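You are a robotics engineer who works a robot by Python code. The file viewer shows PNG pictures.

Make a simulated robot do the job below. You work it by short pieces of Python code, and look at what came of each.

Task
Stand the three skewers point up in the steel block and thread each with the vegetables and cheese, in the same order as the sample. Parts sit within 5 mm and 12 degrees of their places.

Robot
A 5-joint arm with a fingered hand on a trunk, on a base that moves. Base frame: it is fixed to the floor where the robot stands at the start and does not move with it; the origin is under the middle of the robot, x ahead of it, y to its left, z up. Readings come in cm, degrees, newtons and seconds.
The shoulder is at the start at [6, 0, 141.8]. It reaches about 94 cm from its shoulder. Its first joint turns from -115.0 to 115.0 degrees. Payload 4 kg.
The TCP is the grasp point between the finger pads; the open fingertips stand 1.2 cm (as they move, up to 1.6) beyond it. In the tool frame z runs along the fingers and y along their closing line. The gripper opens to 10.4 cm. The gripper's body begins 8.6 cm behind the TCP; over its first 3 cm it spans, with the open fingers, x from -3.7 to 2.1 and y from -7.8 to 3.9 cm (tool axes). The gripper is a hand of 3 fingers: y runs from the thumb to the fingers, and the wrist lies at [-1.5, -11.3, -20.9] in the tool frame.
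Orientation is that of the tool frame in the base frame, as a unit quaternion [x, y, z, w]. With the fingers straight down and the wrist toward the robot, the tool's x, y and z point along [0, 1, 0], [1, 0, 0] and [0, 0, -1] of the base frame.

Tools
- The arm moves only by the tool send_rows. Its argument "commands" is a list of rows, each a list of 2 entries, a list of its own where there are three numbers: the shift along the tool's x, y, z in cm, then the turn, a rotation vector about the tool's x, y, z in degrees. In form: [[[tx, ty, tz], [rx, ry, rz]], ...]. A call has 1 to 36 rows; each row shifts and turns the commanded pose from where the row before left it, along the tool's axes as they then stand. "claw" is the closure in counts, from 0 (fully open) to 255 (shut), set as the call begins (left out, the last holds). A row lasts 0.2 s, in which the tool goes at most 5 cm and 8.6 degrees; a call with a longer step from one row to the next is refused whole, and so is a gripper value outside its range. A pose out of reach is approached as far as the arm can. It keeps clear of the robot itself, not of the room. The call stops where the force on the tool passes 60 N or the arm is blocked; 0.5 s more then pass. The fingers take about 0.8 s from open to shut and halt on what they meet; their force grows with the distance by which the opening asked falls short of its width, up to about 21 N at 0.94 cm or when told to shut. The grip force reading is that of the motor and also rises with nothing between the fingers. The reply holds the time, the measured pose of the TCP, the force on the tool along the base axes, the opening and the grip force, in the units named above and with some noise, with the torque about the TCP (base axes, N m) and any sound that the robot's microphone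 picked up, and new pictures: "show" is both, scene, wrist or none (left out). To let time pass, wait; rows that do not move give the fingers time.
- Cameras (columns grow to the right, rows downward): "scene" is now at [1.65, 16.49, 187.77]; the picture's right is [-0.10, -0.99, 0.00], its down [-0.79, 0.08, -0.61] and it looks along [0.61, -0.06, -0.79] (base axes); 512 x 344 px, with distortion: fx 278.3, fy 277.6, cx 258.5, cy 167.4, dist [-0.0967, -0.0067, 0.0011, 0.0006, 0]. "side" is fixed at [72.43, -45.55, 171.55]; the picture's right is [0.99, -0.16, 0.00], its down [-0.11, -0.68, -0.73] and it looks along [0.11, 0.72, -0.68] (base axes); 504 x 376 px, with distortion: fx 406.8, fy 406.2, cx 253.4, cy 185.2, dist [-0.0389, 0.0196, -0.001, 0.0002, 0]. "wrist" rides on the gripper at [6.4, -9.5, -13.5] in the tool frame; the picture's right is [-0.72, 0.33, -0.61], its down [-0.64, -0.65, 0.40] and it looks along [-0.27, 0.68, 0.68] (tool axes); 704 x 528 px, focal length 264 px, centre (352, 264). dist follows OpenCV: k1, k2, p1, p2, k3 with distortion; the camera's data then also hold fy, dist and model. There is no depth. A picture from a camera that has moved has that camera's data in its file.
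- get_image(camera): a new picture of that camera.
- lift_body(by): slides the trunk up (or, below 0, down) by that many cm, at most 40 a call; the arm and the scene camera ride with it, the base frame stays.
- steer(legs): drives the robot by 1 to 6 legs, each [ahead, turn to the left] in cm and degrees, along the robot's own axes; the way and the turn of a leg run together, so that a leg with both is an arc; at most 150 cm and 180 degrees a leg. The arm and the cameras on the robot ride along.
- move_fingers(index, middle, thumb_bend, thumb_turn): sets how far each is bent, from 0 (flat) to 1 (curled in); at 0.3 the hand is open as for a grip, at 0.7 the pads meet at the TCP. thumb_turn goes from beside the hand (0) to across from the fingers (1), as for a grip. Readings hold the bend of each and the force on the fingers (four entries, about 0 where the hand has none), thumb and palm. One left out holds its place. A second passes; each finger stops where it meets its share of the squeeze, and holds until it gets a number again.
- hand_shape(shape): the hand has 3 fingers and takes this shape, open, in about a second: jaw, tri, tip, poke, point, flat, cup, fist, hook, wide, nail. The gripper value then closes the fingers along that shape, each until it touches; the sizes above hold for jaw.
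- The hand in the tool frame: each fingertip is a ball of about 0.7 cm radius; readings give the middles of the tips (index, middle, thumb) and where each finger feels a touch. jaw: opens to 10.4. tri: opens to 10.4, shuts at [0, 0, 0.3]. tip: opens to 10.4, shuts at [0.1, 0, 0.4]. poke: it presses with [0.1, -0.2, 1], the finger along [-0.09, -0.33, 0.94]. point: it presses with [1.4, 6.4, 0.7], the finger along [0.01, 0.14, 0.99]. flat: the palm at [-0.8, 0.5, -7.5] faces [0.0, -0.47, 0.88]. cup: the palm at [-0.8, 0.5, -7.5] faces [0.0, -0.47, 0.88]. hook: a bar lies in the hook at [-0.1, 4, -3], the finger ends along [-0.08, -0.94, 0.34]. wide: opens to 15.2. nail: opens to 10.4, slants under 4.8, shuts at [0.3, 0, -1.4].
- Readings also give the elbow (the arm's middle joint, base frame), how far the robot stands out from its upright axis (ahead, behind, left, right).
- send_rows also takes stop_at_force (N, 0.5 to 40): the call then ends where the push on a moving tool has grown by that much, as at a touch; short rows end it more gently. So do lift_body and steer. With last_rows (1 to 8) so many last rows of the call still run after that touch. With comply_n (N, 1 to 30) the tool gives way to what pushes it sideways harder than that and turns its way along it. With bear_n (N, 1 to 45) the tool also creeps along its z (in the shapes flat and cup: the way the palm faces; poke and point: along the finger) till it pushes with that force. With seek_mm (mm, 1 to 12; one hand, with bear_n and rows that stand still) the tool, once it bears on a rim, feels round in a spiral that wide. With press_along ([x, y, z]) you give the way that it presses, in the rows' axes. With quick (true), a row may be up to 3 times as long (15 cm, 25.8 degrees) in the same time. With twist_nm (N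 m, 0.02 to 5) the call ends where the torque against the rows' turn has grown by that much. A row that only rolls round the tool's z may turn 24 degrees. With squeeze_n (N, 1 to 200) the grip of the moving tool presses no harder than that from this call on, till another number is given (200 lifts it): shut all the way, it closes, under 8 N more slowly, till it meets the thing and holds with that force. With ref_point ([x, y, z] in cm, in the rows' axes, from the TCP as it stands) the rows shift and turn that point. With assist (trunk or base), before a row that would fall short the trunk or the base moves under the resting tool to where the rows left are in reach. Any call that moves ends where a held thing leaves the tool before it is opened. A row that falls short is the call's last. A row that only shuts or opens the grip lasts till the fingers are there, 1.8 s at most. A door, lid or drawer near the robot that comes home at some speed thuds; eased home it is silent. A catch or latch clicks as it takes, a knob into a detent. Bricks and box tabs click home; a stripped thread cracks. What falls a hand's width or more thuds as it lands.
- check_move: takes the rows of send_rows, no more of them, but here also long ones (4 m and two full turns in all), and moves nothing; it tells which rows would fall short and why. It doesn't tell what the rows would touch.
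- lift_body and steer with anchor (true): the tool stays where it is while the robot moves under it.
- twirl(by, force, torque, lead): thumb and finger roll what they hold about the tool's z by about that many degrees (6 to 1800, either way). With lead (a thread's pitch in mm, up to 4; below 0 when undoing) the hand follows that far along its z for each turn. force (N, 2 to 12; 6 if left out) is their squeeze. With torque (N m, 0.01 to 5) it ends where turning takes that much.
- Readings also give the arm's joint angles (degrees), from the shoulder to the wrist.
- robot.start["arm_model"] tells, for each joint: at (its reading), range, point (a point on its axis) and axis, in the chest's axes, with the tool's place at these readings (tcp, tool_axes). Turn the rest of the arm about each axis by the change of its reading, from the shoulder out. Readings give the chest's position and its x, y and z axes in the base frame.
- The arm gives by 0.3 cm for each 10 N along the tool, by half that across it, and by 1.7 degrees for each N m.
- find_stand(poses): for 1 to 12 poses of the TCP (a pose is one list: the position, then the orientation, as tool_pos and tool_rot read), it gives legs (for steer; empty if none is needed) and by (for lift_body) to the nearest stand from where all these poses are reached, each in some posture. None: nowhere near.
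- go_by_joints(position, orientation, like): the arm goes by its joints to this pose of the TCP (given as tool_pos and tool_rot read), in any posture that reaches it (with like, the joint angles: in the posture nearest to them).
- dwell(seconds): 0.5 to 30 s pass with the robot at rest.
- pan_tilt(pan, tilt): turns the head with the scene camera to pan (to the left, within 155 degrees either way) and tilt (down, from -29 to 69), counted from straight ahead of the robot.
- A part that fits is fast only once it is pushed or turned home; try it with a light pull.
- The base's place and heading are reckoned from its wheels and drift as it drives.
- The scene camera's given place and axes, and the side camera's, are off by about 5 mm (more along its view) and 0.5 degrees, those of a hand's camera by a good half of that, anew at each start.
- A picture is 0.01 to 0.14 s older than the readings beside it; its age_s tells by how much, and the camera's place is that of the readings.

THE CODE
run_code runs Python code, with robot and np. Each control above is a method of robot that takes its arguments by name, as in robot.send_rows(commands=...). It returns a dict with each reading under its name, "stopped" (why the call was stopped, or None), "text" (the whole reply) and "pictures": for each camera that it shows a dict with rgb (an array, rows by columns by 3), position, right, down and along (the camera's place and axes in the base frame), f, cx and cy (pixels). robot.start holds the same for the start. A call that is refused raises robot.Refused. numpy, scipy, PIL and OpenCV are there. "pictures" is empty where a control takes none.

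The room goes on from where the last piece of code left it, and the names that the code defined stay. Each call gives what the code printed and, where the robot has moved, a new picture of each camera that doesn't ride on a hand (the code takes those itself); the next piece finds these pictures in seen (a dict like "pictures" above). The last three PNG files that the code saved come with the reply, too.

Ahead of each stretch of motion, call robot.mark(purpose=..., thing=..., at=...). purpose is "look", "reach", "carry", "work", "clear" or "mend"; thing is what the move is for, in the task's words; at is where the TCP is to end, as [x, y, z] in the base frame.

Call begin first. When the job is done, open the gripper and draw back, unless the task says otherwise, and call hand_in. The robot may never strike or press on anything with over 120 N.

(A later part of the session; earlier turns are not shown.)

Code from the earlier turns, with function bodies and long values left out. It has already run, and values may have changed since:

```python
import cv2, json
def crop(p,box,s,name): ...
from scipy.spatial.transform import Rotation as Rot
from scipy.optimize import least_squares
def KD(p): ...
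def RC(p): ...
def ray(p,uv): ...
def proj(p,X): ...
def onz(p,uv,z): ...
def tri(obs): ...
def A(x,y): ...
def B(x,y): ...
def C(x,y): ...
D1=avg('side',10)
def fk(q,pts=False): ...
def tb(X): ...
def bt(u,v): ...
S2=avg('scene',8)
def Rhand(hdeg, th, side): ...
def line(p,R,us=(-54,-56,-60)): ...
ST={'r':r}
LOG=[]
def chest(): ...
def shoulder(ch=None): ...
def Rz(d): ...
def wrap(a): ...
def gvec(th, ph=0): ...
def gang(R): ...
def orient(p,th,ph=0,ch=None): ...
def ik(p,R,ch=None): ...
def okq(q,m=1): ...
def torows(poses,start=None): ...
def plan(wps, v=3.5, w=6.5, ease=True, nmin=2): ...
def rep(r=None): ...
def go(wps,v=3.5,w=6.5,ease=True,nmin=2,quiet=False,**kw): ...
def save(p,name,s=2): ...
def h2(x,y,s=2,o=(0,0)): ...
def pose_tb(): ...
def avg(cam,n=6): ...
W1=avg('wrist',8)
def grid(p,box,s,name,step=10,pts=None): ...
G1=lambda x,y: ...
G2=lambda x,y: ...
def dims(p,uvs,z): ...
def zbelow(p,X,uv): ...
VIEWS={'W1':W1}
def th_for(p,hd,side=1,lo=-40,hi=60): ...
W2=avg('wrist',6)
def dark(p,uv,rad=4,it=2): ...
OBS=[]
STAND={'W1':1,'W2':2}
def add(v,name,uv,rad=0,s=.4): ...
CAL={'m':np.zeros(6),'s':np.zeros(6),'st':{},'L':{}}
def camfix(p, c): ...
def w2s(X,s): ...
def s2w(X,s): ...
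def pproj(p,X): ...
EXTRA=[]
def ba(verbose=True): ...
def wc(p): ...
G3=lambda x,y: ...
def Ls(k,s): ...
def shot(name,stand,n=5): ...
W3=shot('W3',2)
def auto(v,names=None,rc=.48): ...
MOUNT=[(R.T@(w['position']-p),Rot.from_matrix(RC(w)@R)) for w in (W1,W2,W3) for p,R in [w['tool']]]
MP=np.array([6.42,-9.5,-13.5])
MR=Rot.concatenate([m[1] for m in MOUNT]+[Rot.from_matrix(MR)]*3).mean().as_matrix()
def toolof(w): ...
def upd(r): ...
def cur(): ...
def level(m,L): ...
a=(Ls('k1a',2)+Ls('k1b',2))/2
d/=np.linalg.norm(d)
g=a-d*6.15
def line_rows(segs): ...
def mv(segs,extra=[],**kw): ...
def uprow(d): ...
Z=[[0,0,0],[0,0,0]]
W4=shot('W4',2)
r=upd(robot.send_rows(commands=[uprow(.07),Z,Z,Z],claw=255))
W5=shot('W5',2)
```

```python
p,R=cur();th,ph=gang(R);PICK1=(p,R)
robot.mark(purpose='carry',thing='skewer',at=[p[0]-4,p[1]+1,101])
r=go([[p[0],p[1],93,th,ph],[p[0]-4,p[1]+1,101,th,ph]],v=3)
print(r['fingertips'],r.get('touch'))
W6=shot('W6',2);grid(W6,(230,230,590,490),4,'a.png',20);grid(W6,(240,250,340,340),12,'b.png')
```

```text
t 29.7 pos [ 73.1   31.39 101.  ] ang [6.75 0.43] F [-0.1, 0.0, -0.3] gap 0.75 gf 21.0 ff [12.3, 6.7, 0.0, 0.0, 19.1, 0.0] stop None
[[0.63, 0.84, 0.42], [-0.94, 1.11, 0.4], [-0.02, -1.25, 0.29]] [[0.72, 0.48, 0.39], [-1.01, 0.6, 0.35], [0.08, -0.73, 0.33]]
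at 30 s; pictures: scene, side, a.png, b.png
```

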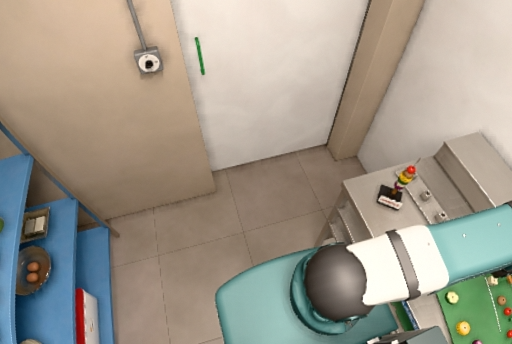

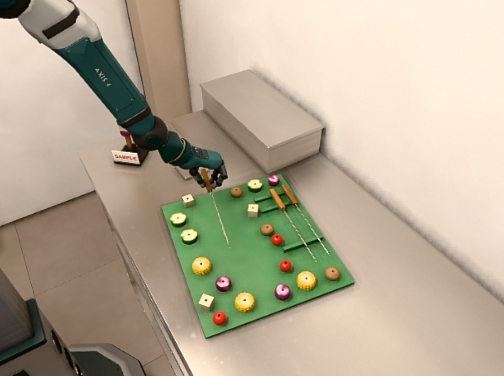

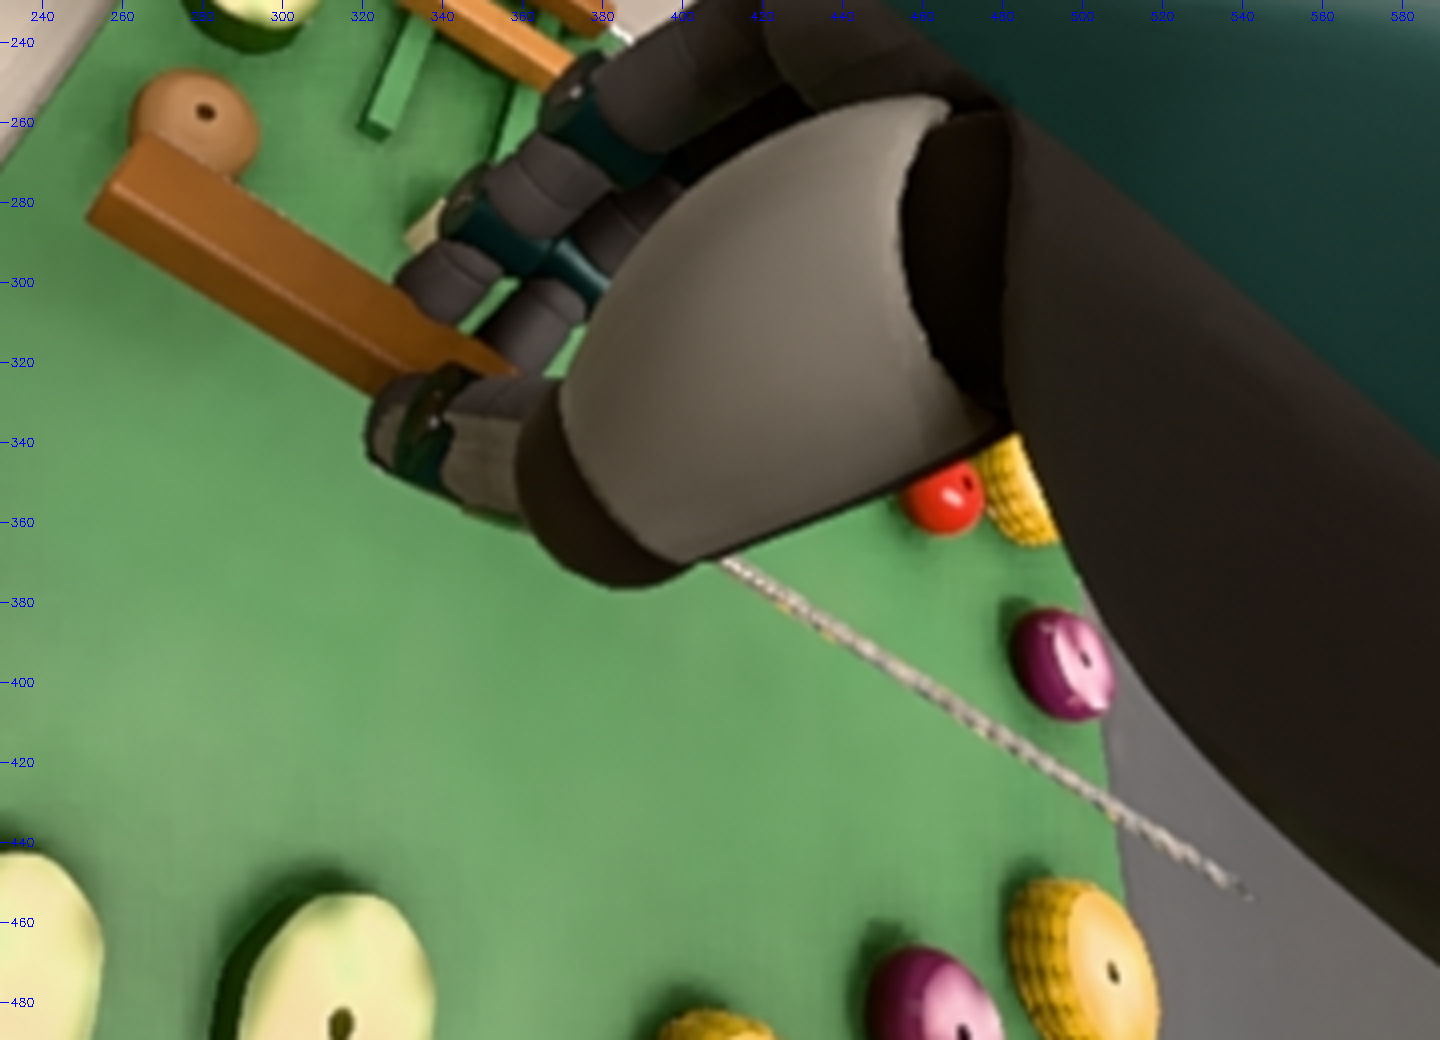

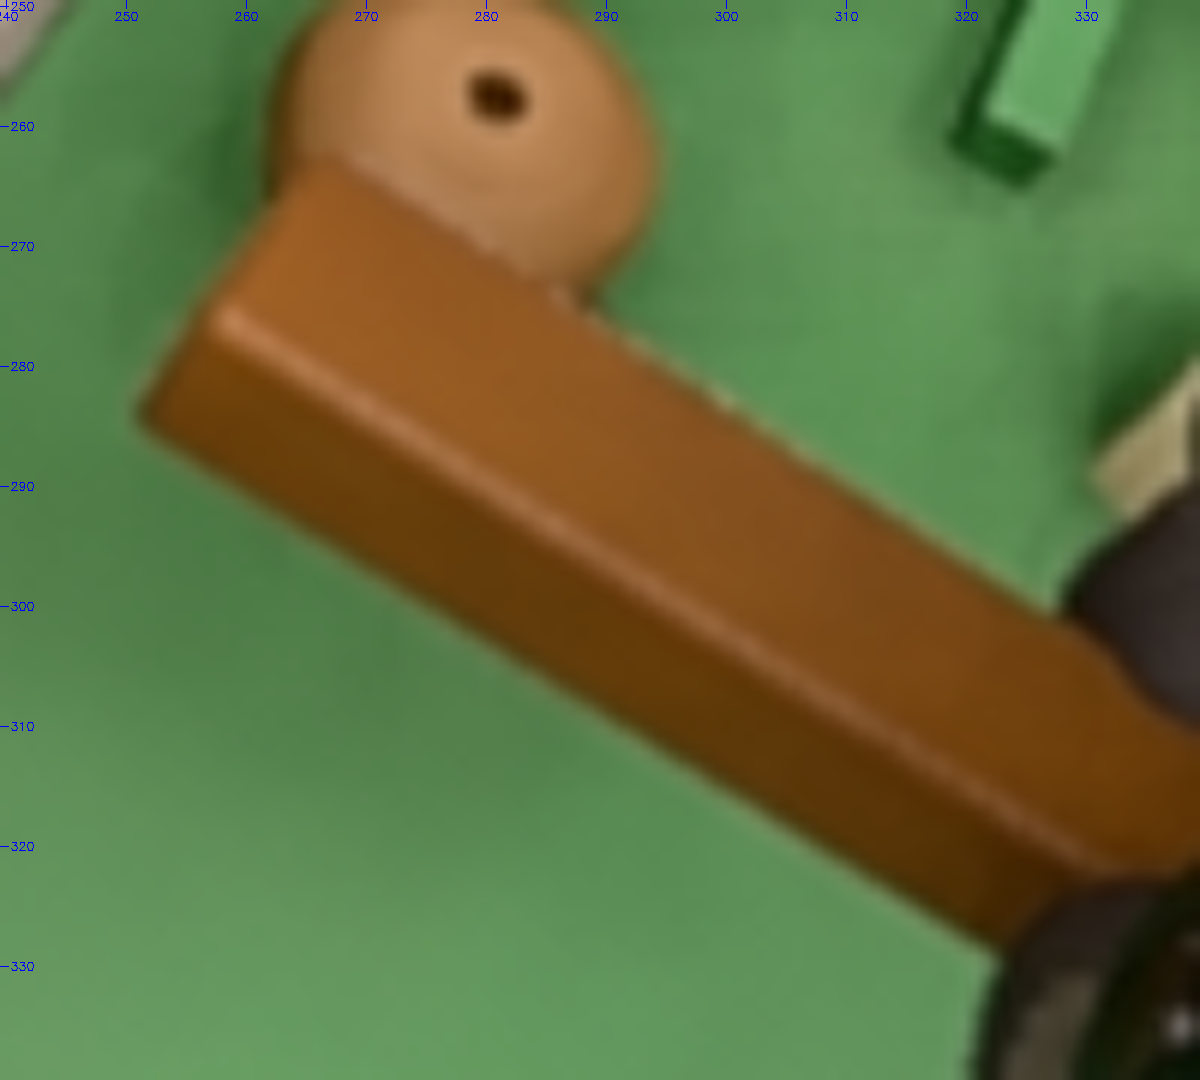

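```python
W6b=W6
add('W6','mu1',(281,257.5),4);add('W6','zu2',h2(341,1024,4,(230,230)),7);add('W6','co2',h2(1113,972,4,(230,230)),4);add('W6','on2',h2(1084,657,4,(230,230)),0,.7);add('W6','to3',h2(967,483,4,(230,230)),2.5);add('W6','on1',h2(963,1033,4,(230,230)),0,1)
auto('W6',['ch1','zu1'])
def boardz(m,L): return np.array([(L['k1d'][2]-89.1)/.08])
EXTRA[:]=[level,boardz];ba()
Dc=camfix(D1,CAL['s']);zs=CAL['L']['so1'][2]
sos=[onz(Dc,u,zs) for u in (B(765,668),B(667,555),B(577,452))];print(sos,np.degrees(np.arctan2(*(sos[2]-sos[0])[1::-1]))-90,tb(onz(Dc,B(270,294),108.6)))
wps=[np.r_[bt(-17,-21),106,-30,1],np.r_[bt(-26,-8),108,-70,2],np.r_[bt(-30.5,6),108,-83,3]]
ps=plan(wps,v=4,w=7.5);print(len(ps),[ik(*x)[0].round(0) for x in ps[::4]],ik(*ps[-1]))
robot.mark(purpose='carry',thing='skewer',at=[*bt(0,10),108])
r=go(wps,v=4,w=7.5)
```

```text
D {} rms 0.18
W1 {'to2': (0.2, 0.7), 'k1c': (0.9, -0.2)} rms 0.29
W2 {'zu1': (-0.7, 0.9), 'zu2': (-0.6, 0.8), 't1': (0.9, 1.3), 'k1a': (0.1, 0.8), 'k1b': (-0.1, 0.7), 'k1d': (0.5, -0.7), 'c1': (-0.4, 1.0)} rms 0.53
W3 {} rms 0.24
W4 {'t1': (-0.4, -0.9), 'k1a': (0.7, -2.1), 'k1b': (0.2, -0.8)} rms 0.60
W6 {'zu2': (0.6, -1.0), 'co2': (0.5, -1.1), 'on1': (1.0, 0.4), 'ch1': (0.9, -1.1), 'zu1': (0.7, -1.1)} rms 0.75
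mount [-0.13  0.12  0.24  0.35 -0.43  0.11] [0.18 0.19 0.2  0.1  0.1  0.19] side [-0.03  0.02 -0.16  0.15 -0.04  0.01] stands {1: array([-0.16, -0.03,  0.07]), 2: array([-0.06, -0.25, -0.26])}
[array([68.05, 54.34, 92.94]), array([63.91, 63.45, 92.94]), array([59.73, 72.6 , 92.94])] 24.50642390991861 [-13.87   6.52]
22 [array([ 99.,  63.,  96., -17.,   8.]), array([ 93.,  56., 111., -25., -16.]), array([ 86.,  51., 125., -42., -39.]), array([ 77.,  56., 136., -70., -59.]), array([  64.,   71.,  137., -103.,  -75.]), array([  46.,   78.,  128., -112.,  -83.])] (array([  44.14,   78.3 ,  127.01, -111.55,  -83.38]), np.float64(37.69143842670077))
t 34.7 pos [ 34.11  55.67 108.11] ang [-83.     3.04] F [0.3, 0.1, 0.0] gap 0.7 gf 21.1 ff [13.5, 5.9, 0.1, 0.0, 19.3, 0.0] stop None
at 35 s; pictures: scene, side
```

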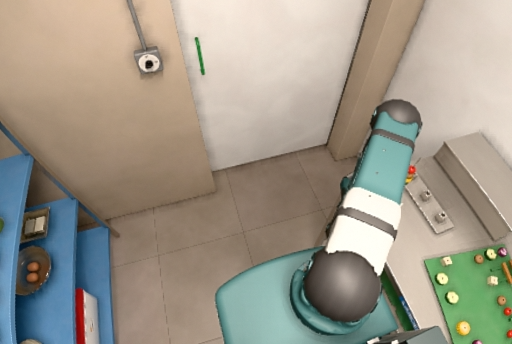

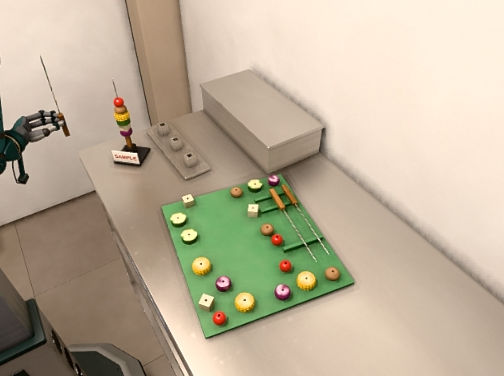

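```python
W7=shot('W7',2);D7=avg('side',6);S7=avg('scene',4)
for n,uv in dict(doorR=(328,144),doorL=(214,171),post=(216,191),post2=(108,220),postR=(343,160)).items(): print(n,tb(onz(S7,uv,0)))
for z in(90,100,110):print('bar',z,tb(onz(S7,(203,73),z)),tb(onz(S2,(148/3,563/3),z)))
print(tri([(S7,(203,73)),(S2,(148/3,563/3))]),tb(tri([(S7,(203,73)),(S2,(148/3,563/3))])[0]))
grid(W7,(230,230,590,490),4,'a.png',20);grid(W7,(240,250,340,340),12,'b.png');grid(D7,(0,40,150,200),7,'c.png')
```

```text
doorR [ 24.71 102.81]
doorL [-77.09 103.9 ]
post [-79.5   84.85]
post2 [-163.33   83.73]
postR [29.37 82.98]
bar 90 [-70.78 109.18] [-70.54 104.91]
bar 100 [-71.72  94.98] [-71.13  93.24]
bar 110 [-72.66  80.78] [-71.71  81.57]
(array([-35.66, 113.05, 105.98]), [0.41, 0.41]) [-71.88  86.37]
at 35 s; pictures: a.png, b.png, c.png
```

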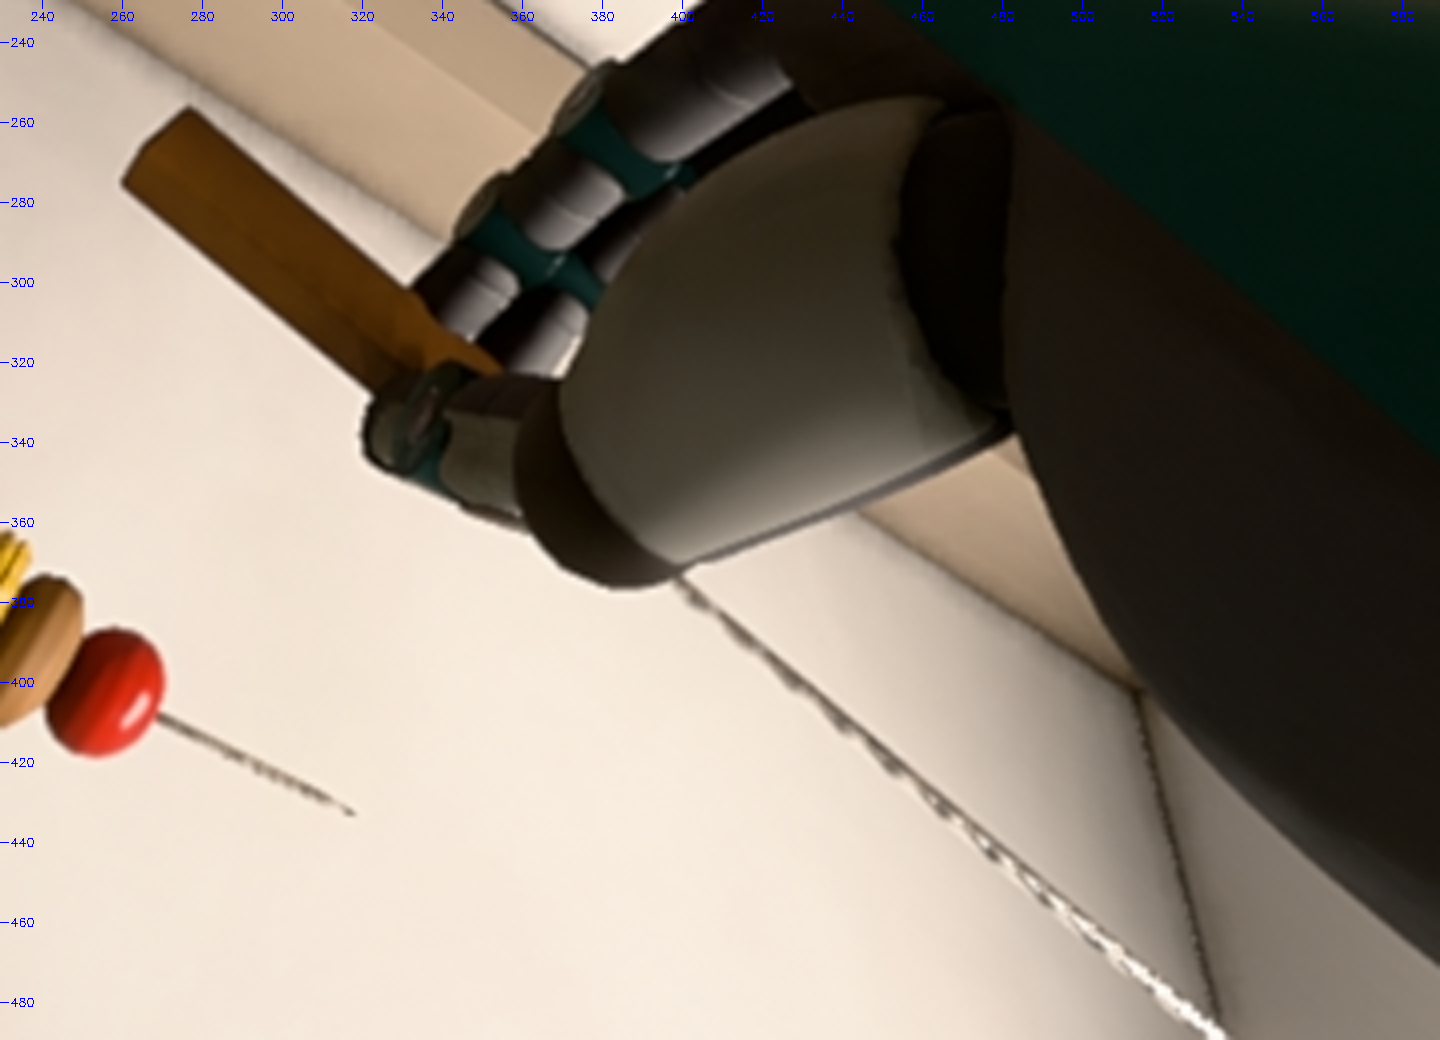

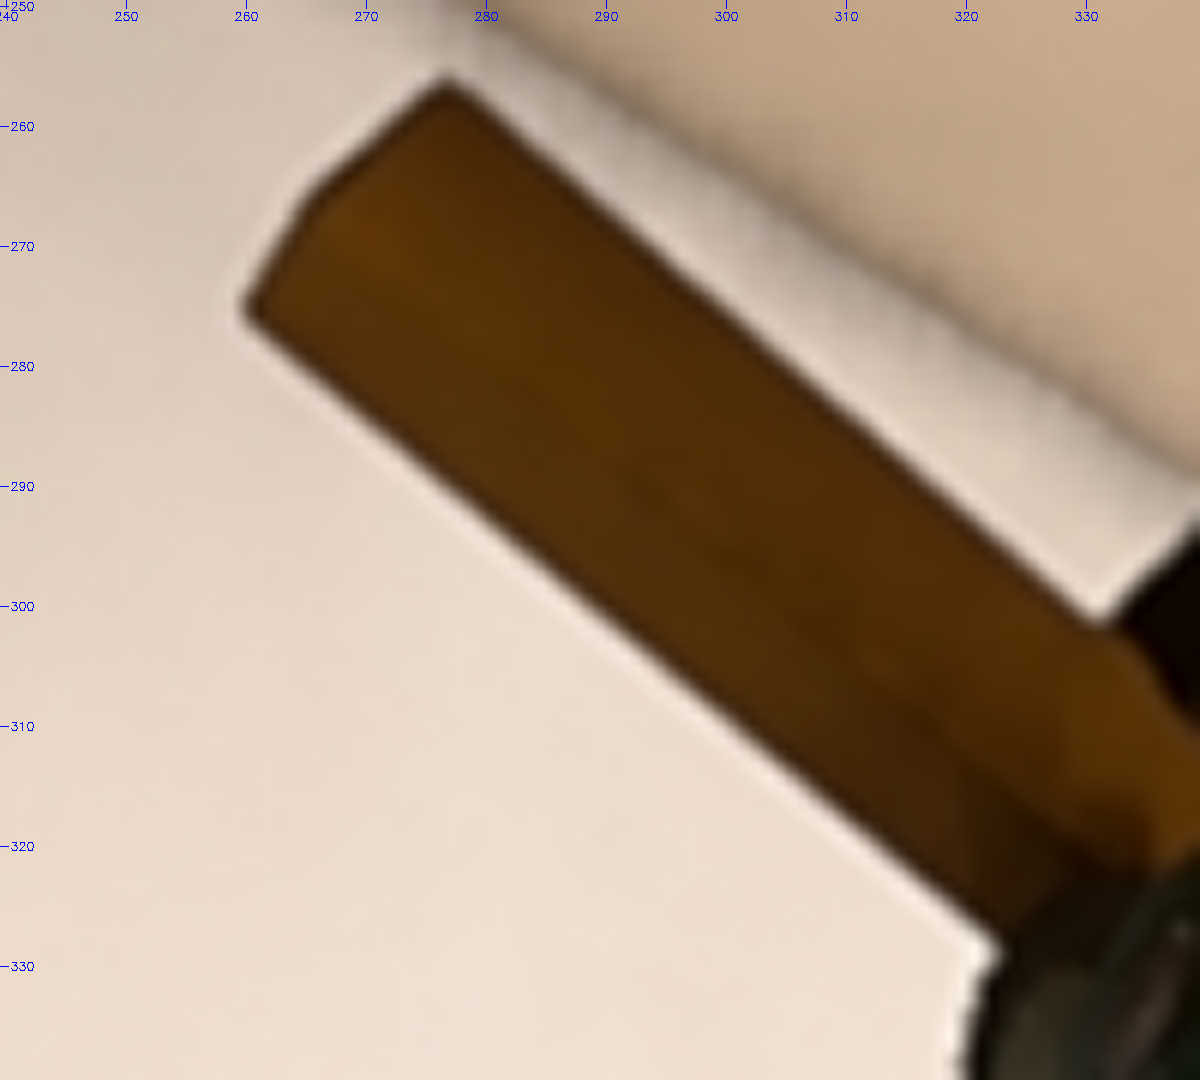

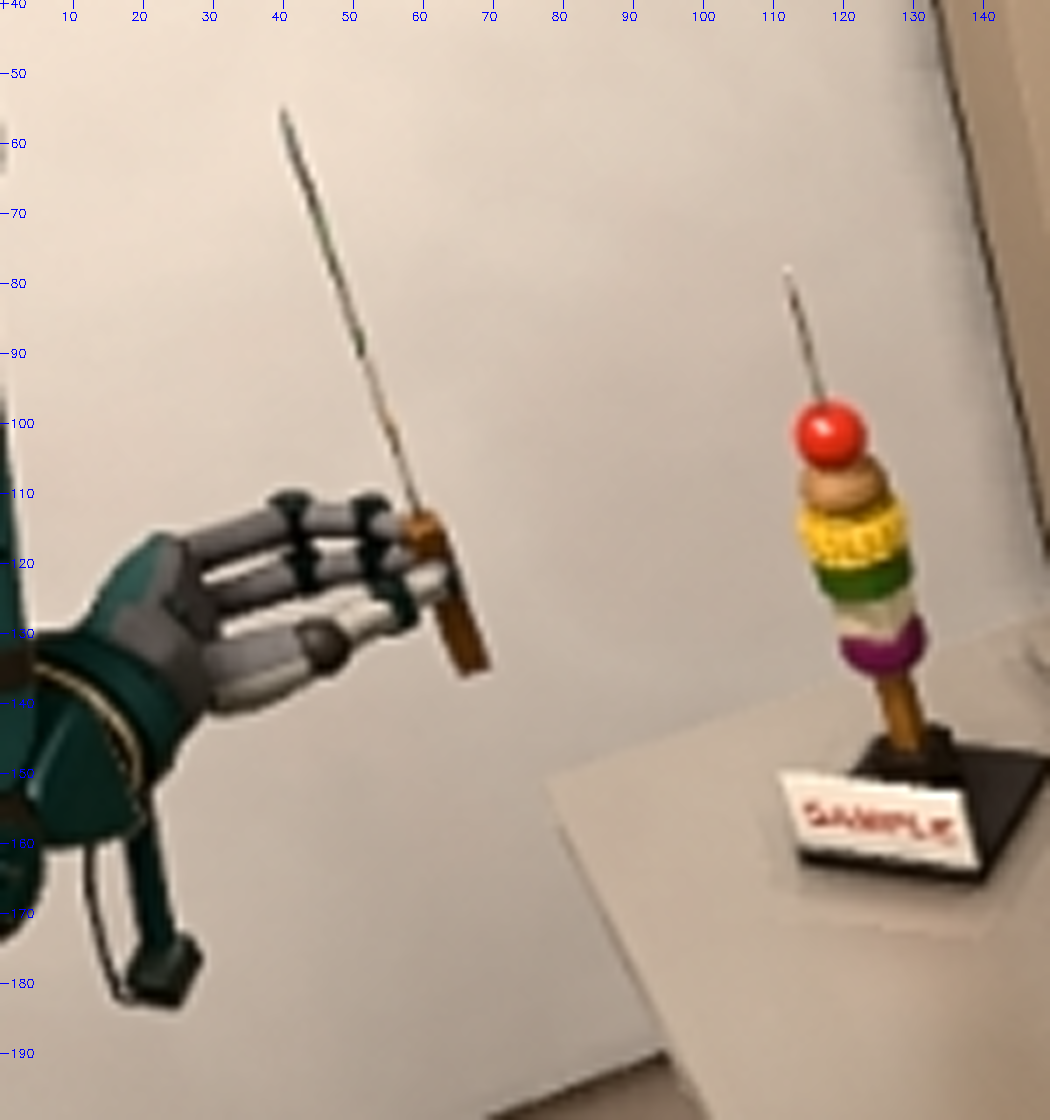

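```python
G4=lambda x,y:h2(x,y,12,(240,250))
HW=.6;SL=26.7
def camtool():
    # calibrated hand camera in the tool frame
    return camfix(dict(position=MP,right=MR[0],down=MR[1],along=MR[2],f=264.1,cx=352.,cy=264.),CAL['m'])
def skR(x): return Rot.from_rotvec(np.radians(x[3:6])).as_matrix()
def skpts(x,P): return x[:3]+np.array(P,float)@skR(x).T     # skewer frame: origin handle end, point at -x
def fitsk(cor,edges,blade,tip=None,side=None,x0=None,verbose=True):
    ct=camtool()
    def ldist(a,b,u):
        a,b=pproj(ct,a)[0],pproj(ct,b)[0];d=(b-a)/np.linalg.norm(b-a);u=np.array(u)-a;return d[0]*u[1]-d[1]*u[0]
    def res(x):
        o=[(pproj(ct,skpts(x,[[0,HW,-HW],[0,-HW,-HW],[0,-HW,HW]]))-np.array(cor)).ravel()/.6]
        o.append([ldist(*skpts(x,[[0,HW*sg,-HW*sg],[-6,HW*sg,-HW*sg]]),u)/.4 for sg,u in edges])
        o.append([ldist(*skpts(x,[[-8,0,0],[-26,0,0]]),u)/.5 for u in blade])
        if tip is not None: o.append((pproj(ct,skpts(x,[[-SL,0,0]]))[0]-tip)/1.5)
        c=skpts(x,[[-6.15,0,0]])[0];o.append([(c[1]+.1)/.08])
        if side:
            Dv,pose,st,uv=side;p,R=pose;X=s2w(p+skpts(x,[[-SL,0,0],[-8,0,0]])@R.T,CAL['st'][st])
            e=proj(camfix(Dv,CAL['s']),X)-np.array(uv);o+=[(e[0]-e[1])/.5,e[1]/1.]
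        return np.concatenate([np.ravel(a) for a in o])
    s=least_squares(res,np.array([6.1,0,0,0,0,0.]) if x0 is None else x0);x=s.x
    sd=np.sqrt(np.diag(np.linalg.inv(s.jac.T@s.jac)));up=-skR(x)[:,0]
    if verbose: print('skewer',x,'sd',sd,'res',s.fun.round(1),'\n grip pt',skpts(x,[[-6.15,0,0]]),'th,ph for upright',np.degrees(np.arctan2(up[0],-up[2])),np.degrees(np.arcsin(up[1])))
    return x
G5=lambda x,y:h2(x,y,4,(230,230))
x6=fitsk([G4(322,150),G4(205,310),G4(128,418)],[(1,G4(1030,608)),(-1,G4(980,950))],[G5(730,565),G5(1170,846)],G5(1254,899))
x7=fitsk([G4(447,68),G4(305,195),G4(234,310)],[(1,G4(1080,607)),(-1,G4(985,930))],[G5(690,590),G5(1220,1032)])
x7=fitsk([G4(447,68),G4(305,195),G4(234,310)],[(1,G4(1080,607)),(-1,G4(985,930))],[G5(690,590),G5(1220,1032)],side=(D7,cur(),2,[h2(282,105,7,(0,40)),h2(421,522,7,(0,40))]))
print(ST['r']['fingertips'],ST['r']['touch']);save(W7,'a.png')
```

```text
skewer [ 5.93 -0.35  2.07  4.54 -7.92 -1.29] sd [0.02 0.09 0.16 2.4  0.43 0.34] res [-0.   0.5 -0.6 -1.1  1.   0.2 -0.9  0.8 -0.3  0.2 -0.2 -0.1 -1. ] 
 grip pt [[-0.16 -0.18  1.23]] th,ph for upright -82.13447621763015 1.6004682841194047
skewer [ 5.83  0.45  1.93  3.61 -5.81  5.67] sd [0.03 0.17 0.25 2.5  2.22 1.58] res [-0.6  0.5  0.5  0.  -0.1 -0.4 -0.3  0.6 -0.2  0.  -0.4] 
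 grip pt [[-0.26 -0.13  1.29]] th,ph for upright -83.9983100413043 -5.47234953636451
skewer [ 5.81  0.48  1.96  3.49 -7.24  6.64] sd [0.02 0.07 0.12 2.46 0.39 0.31] res [-0.4  0.6  0.2 -0.2  0.3 -0.2  0.   0.6 -0.   0.2 -1.3  0.4  0.5  3.4  0.7] 
 grip pt [[-0.25 -0.21  1.17]] th,ph for upright -82.53139345699542 -6.398423670334803
[[0.45, 1.03, 0.41], [-0.97, 0.86, 0.26], [0.1, -1.19, 0.23]] [[0.48, 0.58, 0.37], [-0.99, 0.44, 0.28], [0.08, -0.78, 0.26]]
at 35 s; pictures: a.png
```

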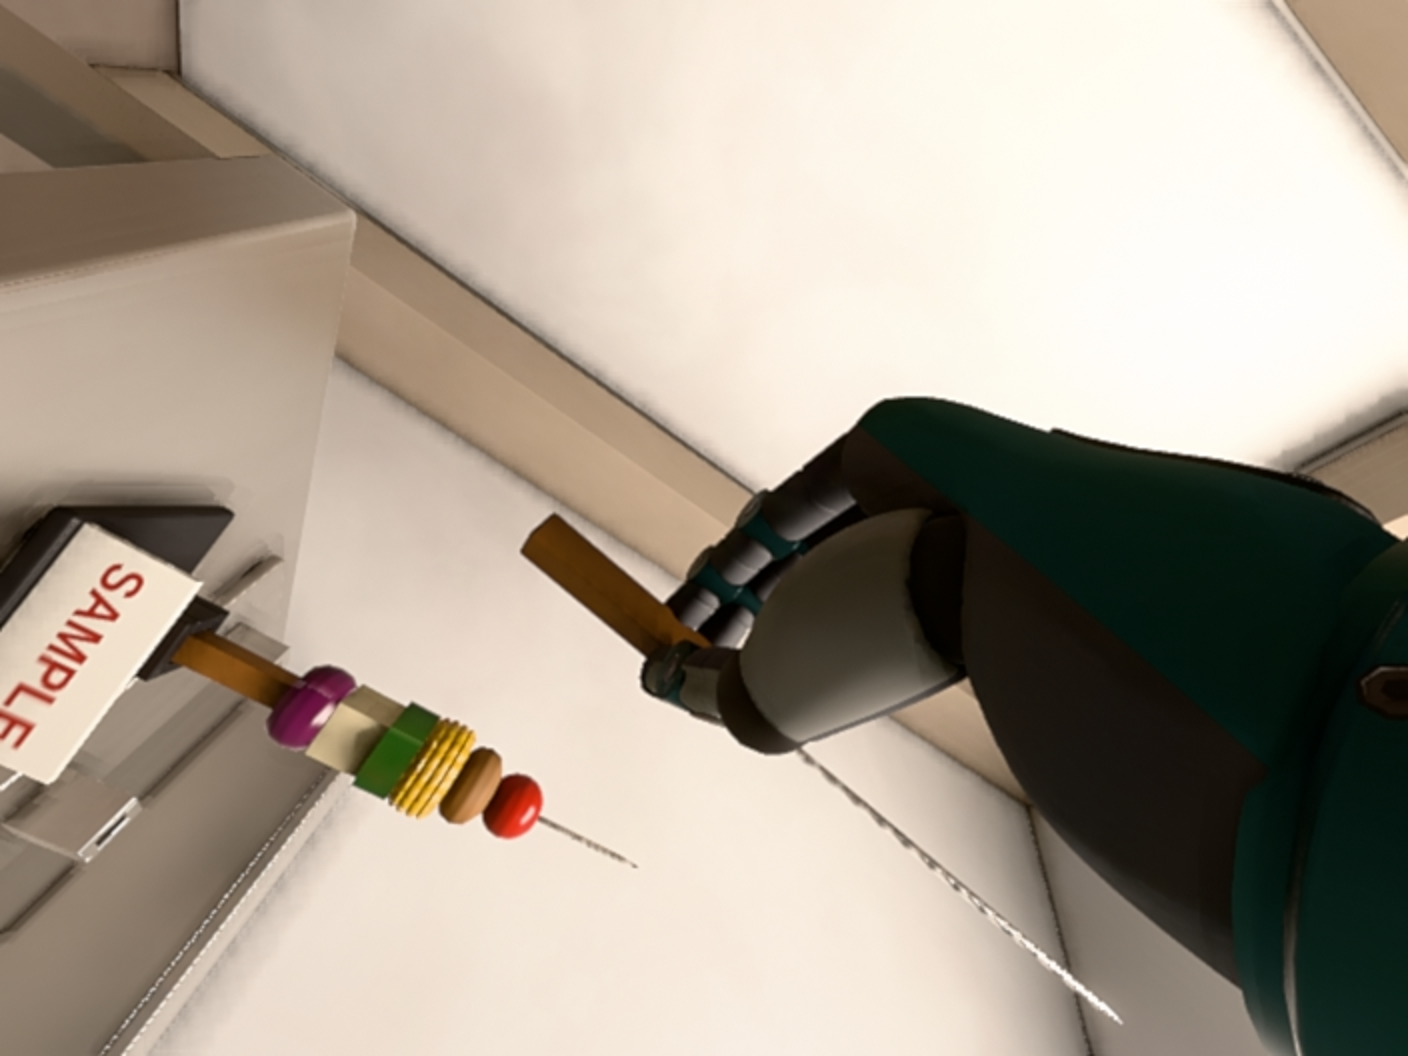

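```python
from scipy.sparse import lil_matrix
CAL['v']={}
def ba(verbose=True,thr=.9):
    cnt={}
    for o in OBS: cnt.setdefault(o[1],[]).append(o)
    names=[k for k in cnt if len(cnt[k])>=2];sts=sorted(set(STAND.values()))
    L0=[CAL['L'][k] if k in CAL['L'] else tri([(VIEWS[o[0]],o[2]) for o in cnt[k]])[0] for k in names]
    byv={}
    for o in OBS:
        if o[1] in names: byv.setdefault(o[0],[]).append(o)
    vs=[v for v in byv if v in STAND];n1=12+3*len(sts);n2=n1+6*len(vs)
    x0=np.r_[CAL['m'],CAL['s'],np.ravel([CAL['st'].get(s,np.zeros(3)) for s in sts]),np.ravel([CAL['v'].get(v,np.zeros(6)) for v in vs]),np.ravel(L0)]
    ix={k:i for i,k in enumerate(names)}
    pre={v:(np.array(VIEWS[v]['position']),RC(VIEWS[v]),[ix[o[1]] for o in os_],np.array([o[2] for o in os_]),np.array([[o[3]] for o in os_])) for v,os_ in byv.items()}
    def res(x,split=False):
        m,s=x[:6],x[6:12];S=x[12:n1].reshape(-1,3);N=x[n1:n2].reshape(-1,6);L=x[n2:].reshape(-1,3);out=[]
        for v,(pos,M,ii,uo,sg) in pre.items():
            X=L[ii]
            if v in STAND:
                c=m+N[vs.index(v)];Y=((w2s(X,S[sts.index(STAND[v])])-pos)@M.T-c[:3])@cv2.Rodrigues(np.radians(c[3:]))[0];uv=Y[:,:2]/Y[:,2:]*264.1+[352,264]
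            else: uv=pproj(camfix(VIEWS[v],s),X)
            e=uv-uo
            if split: print(v,{o[1]:tuple(ee.round(1).tolist()) for o,ee in zip(byv[v],e) if np.abs(ee).max()>split},'rms %.2f'%np.sqrt((e**2).mean()),N[vs.index(v)] if v in vs else '')
            out.append((e/sg).ravel())
        out+=[m/[.2,.2,.25,.25,.25,.25],s/[.4,.4,.7,.4,.4,.4],(S/[1.5,1.5,1.5]).ravel(),(N/[.06,.06,.06,.08,.08,.08]).ravel()]+[f(m,dict(zip(names,L))) for f in EXTRA]
        return np.concatenate(out)
    sol=least_squares(res,x0,loss='soft_l1',f_scale=2,ftol=1e-5);x=sol.x
    CAL['m'],CAL['s']=x[:6],x[6:12];CAL['st']=dict(zip(sts,x[12:n1].reshape(-1,3)));CAL['v']=dict(zip(vs,x[n1:n2].reshape(-1,6)));CAL['L'].update(dict(zip(names,x[n2:].reshape(-1,3))))
    sd=np.sqrt(np.diag(np.linalg.pinv(sol.jac.T@sol.jac)))
    if verbose:
        res(x,thr);print('mount',CAL['m'],sd[:6],'side',CAL['s'],'stands',CAL['st'])
CT0=dict(position=MP,right=MR[0],down=MR[1],along=MR[2],f=264.1,cx=352.,cy=264.)
pW,RW=W2['tool'];TIPC=(pW+np.array([[0.55,1.97,0.48],[-1.1,2.04,0.41]])@RW.T-W2['position'])@RC(W2).T
print(pproj(CT0,[[0.55,1.97,0.48],[-1.1,2.04,0.41]]),proj(W2,pW+np.array([[0.55,1.97,0.48],[-1.1,2.04,0.41]])@RW.T))
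print(np.mean([m[0] for m in MOUNT],0),np.std([m[0] for m in MOUNT],0),len(MOUNT),(Rot.concatenate([m[1] for m in MOUNT]).mean()*Rot.from_matrix(MR).inv()).as_rotvec(degrees=True))
TP=np.mean([l['fingertips'] for l in LOG if abs(l['finger_gap']-2.66)<.03],0);print(TP,pproj(CT0,TP))
def tipsres(m,L): return ((pproj(camfix(CT0,m),TP[:2])-[[344,293.2],[360.8,308]])/1.0).ravel()
EXTRA[:]=[level,boardz,tipsres];ba()
x6=fitsk([G4(322,150),G4(205,310),G4(128,418)],[(1,G4(1030,608)),(-1,G4(980,950))],[G5(730,565),G5(1170,846)],G5(1254,899))
x7=fitsk([G4(447,68),G4(305,195),G4(234,310)],[(1,G4(1080,607)),(-1,G4(985,930))],[G5(690,590),G5(1220,1032)],h2(1123,1023),side=(D7,cur(),2,[h2(282,105,7,(0,40)),h2(421,522,7,(0,40))]))
print(CAL['L'])
```

```text
[[343.84 290.42]
 [361.11 303.25]] [[343.83 293.32]
 [360.98 305.98]]
[  6.52  -9.51 -13.51] [0.11 0.03 0.07] 8 [-0.05 -0.08 -0.06]
[[ 0.55  1.97  0.48]
 [-1.1   2.04  0.41]
 [ 0.04 -2.14  0.36]] [[343.84 290.42]
 [361.11 303.25]
 [327.61 343.37]]
D {} rms 0.17 
W1 {} rms 0.28 [ 0.01 -0.02 -0.02  0.04 -0.01  0.03]
W2 {'t1': (1.1, 1.0), 'k1d': (0.6, -1.0)} rms 0.41 [-0.04  0.04  0.   -0.01 -0.03  0.02]
W3 {} rms 0.21 [-0.02  0.01  0.01 -0.06  0.02  0.  ]
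W4 {'k1a': (0.6, -1.8)} rms 0.53 [ 0.02  0.02  0.01  0.   -0.03 -0.02]
W6 {'on1': (0.3, 1.6)} rms 0.40 [ 0.01 -0.04  0.01  0.04  0.02 -0.02]
mount [ 0.05 -0.11  0.39  0.28 -0.17  0.11] [0.08 0.08 0.22 0.19 0.2  0.23] side [-0.02 -0.07 -0.21  0.06  0.14 -0.13] stands {1: array([-0.11,  0.09, -0.12]), 2: array([-0.1 , -0.02, -0.33])}
skewer [ 5.85 -0.33  1.41  3.23 -6.94 -1.94] sd [0.02 0.09 0.16 2.29 0.43 0.31] res [ 0.3 -0.2 -0.7 -0.4  0.5  0.6  0.   0.  -0.3  0.1 -0.1 -0.  -0. ] 
 grip pt [[-0.25 -0.1   0.67]] th,ph for upright -83.11073591100447 2.133493337164363
skewer [ 5.72  0.54  1.4   1.72 -8.19  7.25] sd [0.02 0.07 0.11 2.32 0.29 0.26] res [ 0.2  0.1 -0.3  0.   0.4  0.2  1.1 -0.3 -0.3 -0.6 -0.7 -1.3 -1.6 -2.   1.4 -0.6  0.9] 
 grip pt [[-0.32 -0.23  0.51]] th,ph for upright -81.65808350822095 -7.1029555139500316
{'ch1': array([67.05, 36.55, 91.62]), 'ch2': array([84.5 , 30.09, 91.68]), 'zu1': array([64.16, 30.29, 90.85]), 'zu2': array([66.81, 23.99, 90.88]), 'zu3': array([86.7 , 40.3 , 90.91]), 'co1': array([69.32, 13.99, 91.25]), 'co2': array([78.28,  2.61, 91.28]), 'on1': array([74.02,  8.23, 91.28]), 'mu1': array([80.95, 38.26, 91.34]), 'mu2': array([87.13, 23.02, 91.3 ]), 'to2': array([88.95, 18.87, 92.12]), 'so1': array([68.43, 53.96, 92.98]), 't1': array([79.15,  9.76, 90.08]), 'k1a': array([76.78, 36.45, 90.47]), 'k1b': array([78.  , 36.52, 90.47]), 'k1c': array([78.58, 28.55, 90.48]), 'k1d': array([77.  , 36.47, 89.13]), 'c1': array([67.94, 38.17, 91.62]), 'c2': array([68.7 , 35.69, 91.62]), 'c3': array([66.2 , 34.93, 91.61]), 'c4': array([65.46, 37.42, 91.61]), 'on2': array([87.24,  3.9 , 91.27]), 'to3': array([89.41, 10.65, 91.89])}
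at 35 s; pictures: none, as the robot has not moved
```

```python
def skorient(x,yaw):
    # tool orientation that puts the skewer upright with its +z face looking along azimuth yaw
    h=np.array([np.cos(np.radians(yaw)),np.sin(np.radians(yaw)),0]);X=np.array([0,0,-1.]);return np.column_stack([X,np.cross(h,X),h])@skR(x).T
Dc=camfix(D1,CAL['s']);zs=CAL['L']['so1'][2]
sos=[onz(Dc,u,zs) for u in (B(765,668),B(667,555),B(577,452))];BY=np.degrees(np.arctan2(*(sos[2]-sos[0])[1::-1]))-90;print(sos,BY)
Rp=skorient(x7,BY-90);pp=sos[2]-Rp@x7[:3];print(pp,gang(Rp),line(pp,Rp,(-36,-38,-40)))
def drive_sim(legs):
    (u,v),h=pose_tb();out=[]
    for a,t in legs:
        for i in range(20):
            hh=np.radians(h+t/40);u+=a/20*np.cos(hh);v+=a/20*np.sin(hh);h+=t/20;out.append((u,v,h))
    return np.array(out)
legs=[[50,0],[39.3,-50],[8,0]]
T=drive_sim(legs);u,v,h=T[-1];print(T[-1],'shoulder',u+6*np.cos(np.radians(h)),v+6*np.sin(np.radians(h)),'corner clearance',np.hypot(T[:,0]+28.9,T[:,1]-19.5).min())
```

```text
[array([68.43, 54.  , 92.98]), array([64.31, 63.05, 92.98]), array([60.14, 72.12, 92.98])] 24.566740703536382
[60.07 72.7  98.86] (np.float64(-81.65808350822095), np.float64(-7.1029555139500316)) (np.float64(-50.275974160262365), array([-12.04,  31.03]), np.float64(104.75783122940967), [(-36, np.float64(59.9), np.float64(37.5)), (-38, np.float64(62.3), np.float64(40.6)), (-40, np.float64(64.7), np.float64(43.8))])
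[-42.5   59.24  40.1 ] shoulder -37.91334847570778 63.106508346276605 corner clearance 35.750208836648866
at 35 s; pictures: none, as the robot has not moved
```

```python
r=upd(robot.steer(legs=[[49.3,0],[39.3,-50],[8,0]]));rep();print(pose_tb(),tb(shoulder()),tb(cur()[0]))
W8=shot('W8',3);save(W8,'a.png')
```

```text
t 41.1 pos [ 48.33 116.41 108.1 ] ang [-82.95   3.03] F [-0.5, -0.3, 0.5] gap 0.77 gf 20.9 ff [13.2, 6.3, 0.0, 0.0, 19.5, 0.1] stop None
(array([-42.98,  58.99]), 40.4) [-38.41  62.88] [ 6.48 55.97]
at 41 s; pictures: scene, side, a.png
```

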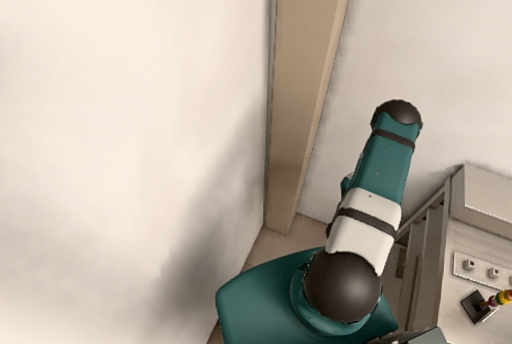

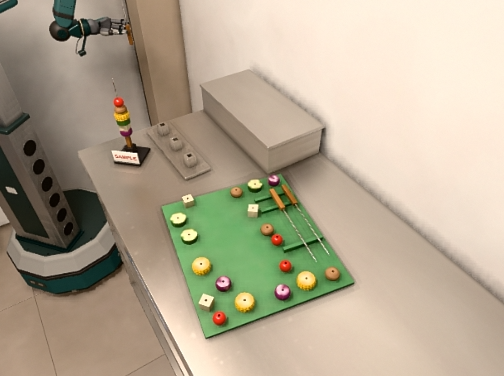

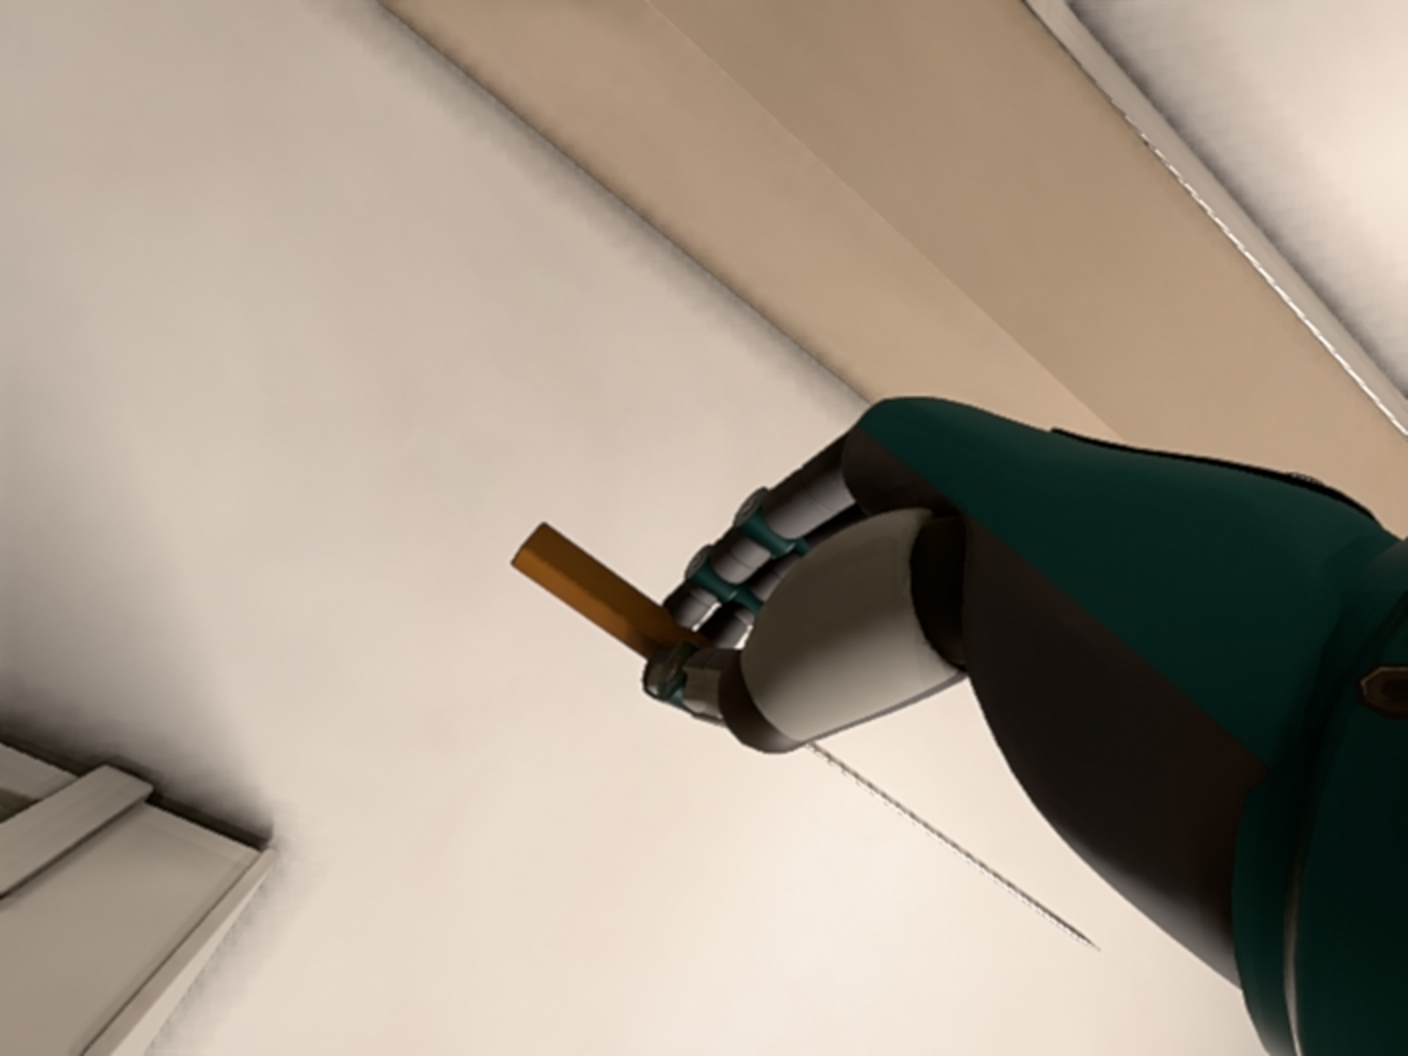

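```python
from scipy.ndimage import map_coordinates, gaussian_filter1d
def prof(im,c,n,L,along=None,st=.25):
    t=np.arange(-L,L+1e-6,st);offs=[0] if along is None else (-1.5,-.75,0,.75,1.5)
    v=np.mean([[map_coordinates(im[...,k],[c[1]+t*n[1]+(0 if along is None else o*along[1]),c[0]+t*n[0]+(0 if along is None else o*along[0])],order=1,mode='nearest') for k in range(3)] for o in offs],0)
    return t,v.T
def autosk(w,x0,L=(5,2.5,2),side=None,show='b.png',grip=(-.1,.65),blade_rng=(13,25)):
    ct=camtool();im=w['f32'];x=np.array(x0,float)
    segs=[([-.3,HW,-HW],[-4.3,HW,-HW],7),([-.3,-HW,HW],[-4.3,-HW,HW],7),([0,.42,-HW],[0,-.42,-HW],4),([0,-HW,-.3],[0,-HW,.3],2)]
    for Lx in L:
        E=[]
        for a,b,n in segs:
            ua,ub=pproj(ct,skpts(x,[a,b]));d=(ub-ua)/np.linalg.norm(ub-ua);nn=np.array([-d[1],d[0]])
            for f in np.linspace(0,1,n):
                c=ua+(ub-ua)*f;t,v=prof(im,c,nn,Lx+1,d*.5);v=np.log(v+12);gr=np.linalg.norm(gaussian_filter1d(v,2,axis=0,order=1),axis=1);i=4+np.argmax(gr[4:-4]);E.append((a,b,c+nn*t[i],.4))
        a,b=[-blade_rng[0],0,0],[-blade_rng[1],0,0];ua,ub=pproj(ct,skpts(x,[a,b]));d=(ub-ua)/np.linalg.norm(ub-ua);nn=np.array([-d[1],d[0]])
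        for f in np.linspace(0,1,12):
            c=ua+(ub-ua)*f
            if not(8<c[1]<520): continue
            t,v=prof(im,c,nn,Lx*2.5+3,d*2);dv=np.linalg.norm(v-np.median(v,0),axis=1);sm=gaussian_filter1d(dv,5);i=np.argmax(sm);ww=np.clip(dv-.2*dv.max(),0,None)*(np.abs(t-t[i])<3.2)
            E.append((a,b,c+nn*(ww@t/ww.sum()),.8))
        def res(x):
            o=[]
            for a,b,u,s in E:
                ua,ub=pproj(ct,skpts(x,[a,b]));d=(ub-ua)/np.linalg.norm(ub-ua);u=u-ua;o.append((d[0]*u[1]-d[1]*u[0])/s)
            c=skpts(x,[[-6.15,0,0]])[0];o+=[(c[1]-grip[0])/.07,(c[2]-grip[1])/.12,(x[4]-x0[4])/.5,(x[3]-2)/2]
            if side is not None: o+=list(side(x))
            return np.array(o)
        s=least_squares(res,x,loss='soft_l1');x=s.x
    up=-skR(x)[:,0];print('skewer',x,'grip',skpts(x,[[-6.15,0,0]])[0],'upright at',np.degrees([np.arctan2(up[0],-up[2]),np.arcsin(up[1])]),'med res %.2f'%np.median(np.abs(s.fun)))
    if show: grid(w,(230,230,590,528),3,show,20,np.r_[[e[2] for e in E],pproj(ct,skpts(x,[[-SL,0,0],[0,HW,-HW],[0,-HW,-HW],[0,-HW,HW]]))])
    return x
def upang(x): up=-skR(x)[:,0];return np.degrees([np.arctan2(up[0],-up[2]),np.arcsin(up[1])])
x8=autosk(W8,[5.82,-.05,1.43,2,-7.6,1.5],show=None)
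ang=upang(x8)
def tcp_for(pt,off,ang):
    p=np.array(pt,float)
    for _ in range(4): p=np.array(pt)-orient(p,*ang)@off
    return p
tg=tcp_for(np.r_[bt(-3,17),101],x8[:3],ang);print(tg,tb(tg))
r=go([np.r_[bt(2,36),108,(np.array(gang(cur()[1]))+ang)/2],np.r_[tg,ang]],v=3,w=5)
W9=shot('W9',3);save(W9,'a.png');x9=autosk(W9,x8)
```

```text
skewer [ 5.71  0.05  1.55 -3.11 -7.59  1.14] grip [-0.38 -0.09  0.74] upright at [-82.44  -1.34] med res 0.23
[ 54.88  77.62 106.87] [-2.98 17.78]
t 44.6 pos [ 54.75  77.81 106.87] ang [-82.44  -1.19] F [0.0, 0.1, -0.8] gap 0.74 gf 21.3 ff [11.7, 6.9, 0.0, 0.0, 18.6, 0.0] stop None
skewer [ 5.79  0.04  1.52 -4.24 -7.55  0.98] grip [-0.31 -0.09  0.72] upright at [-82.49  -1.25] med res 0.18
at 45 s; pictures: scene, side, a.png, b.png
```

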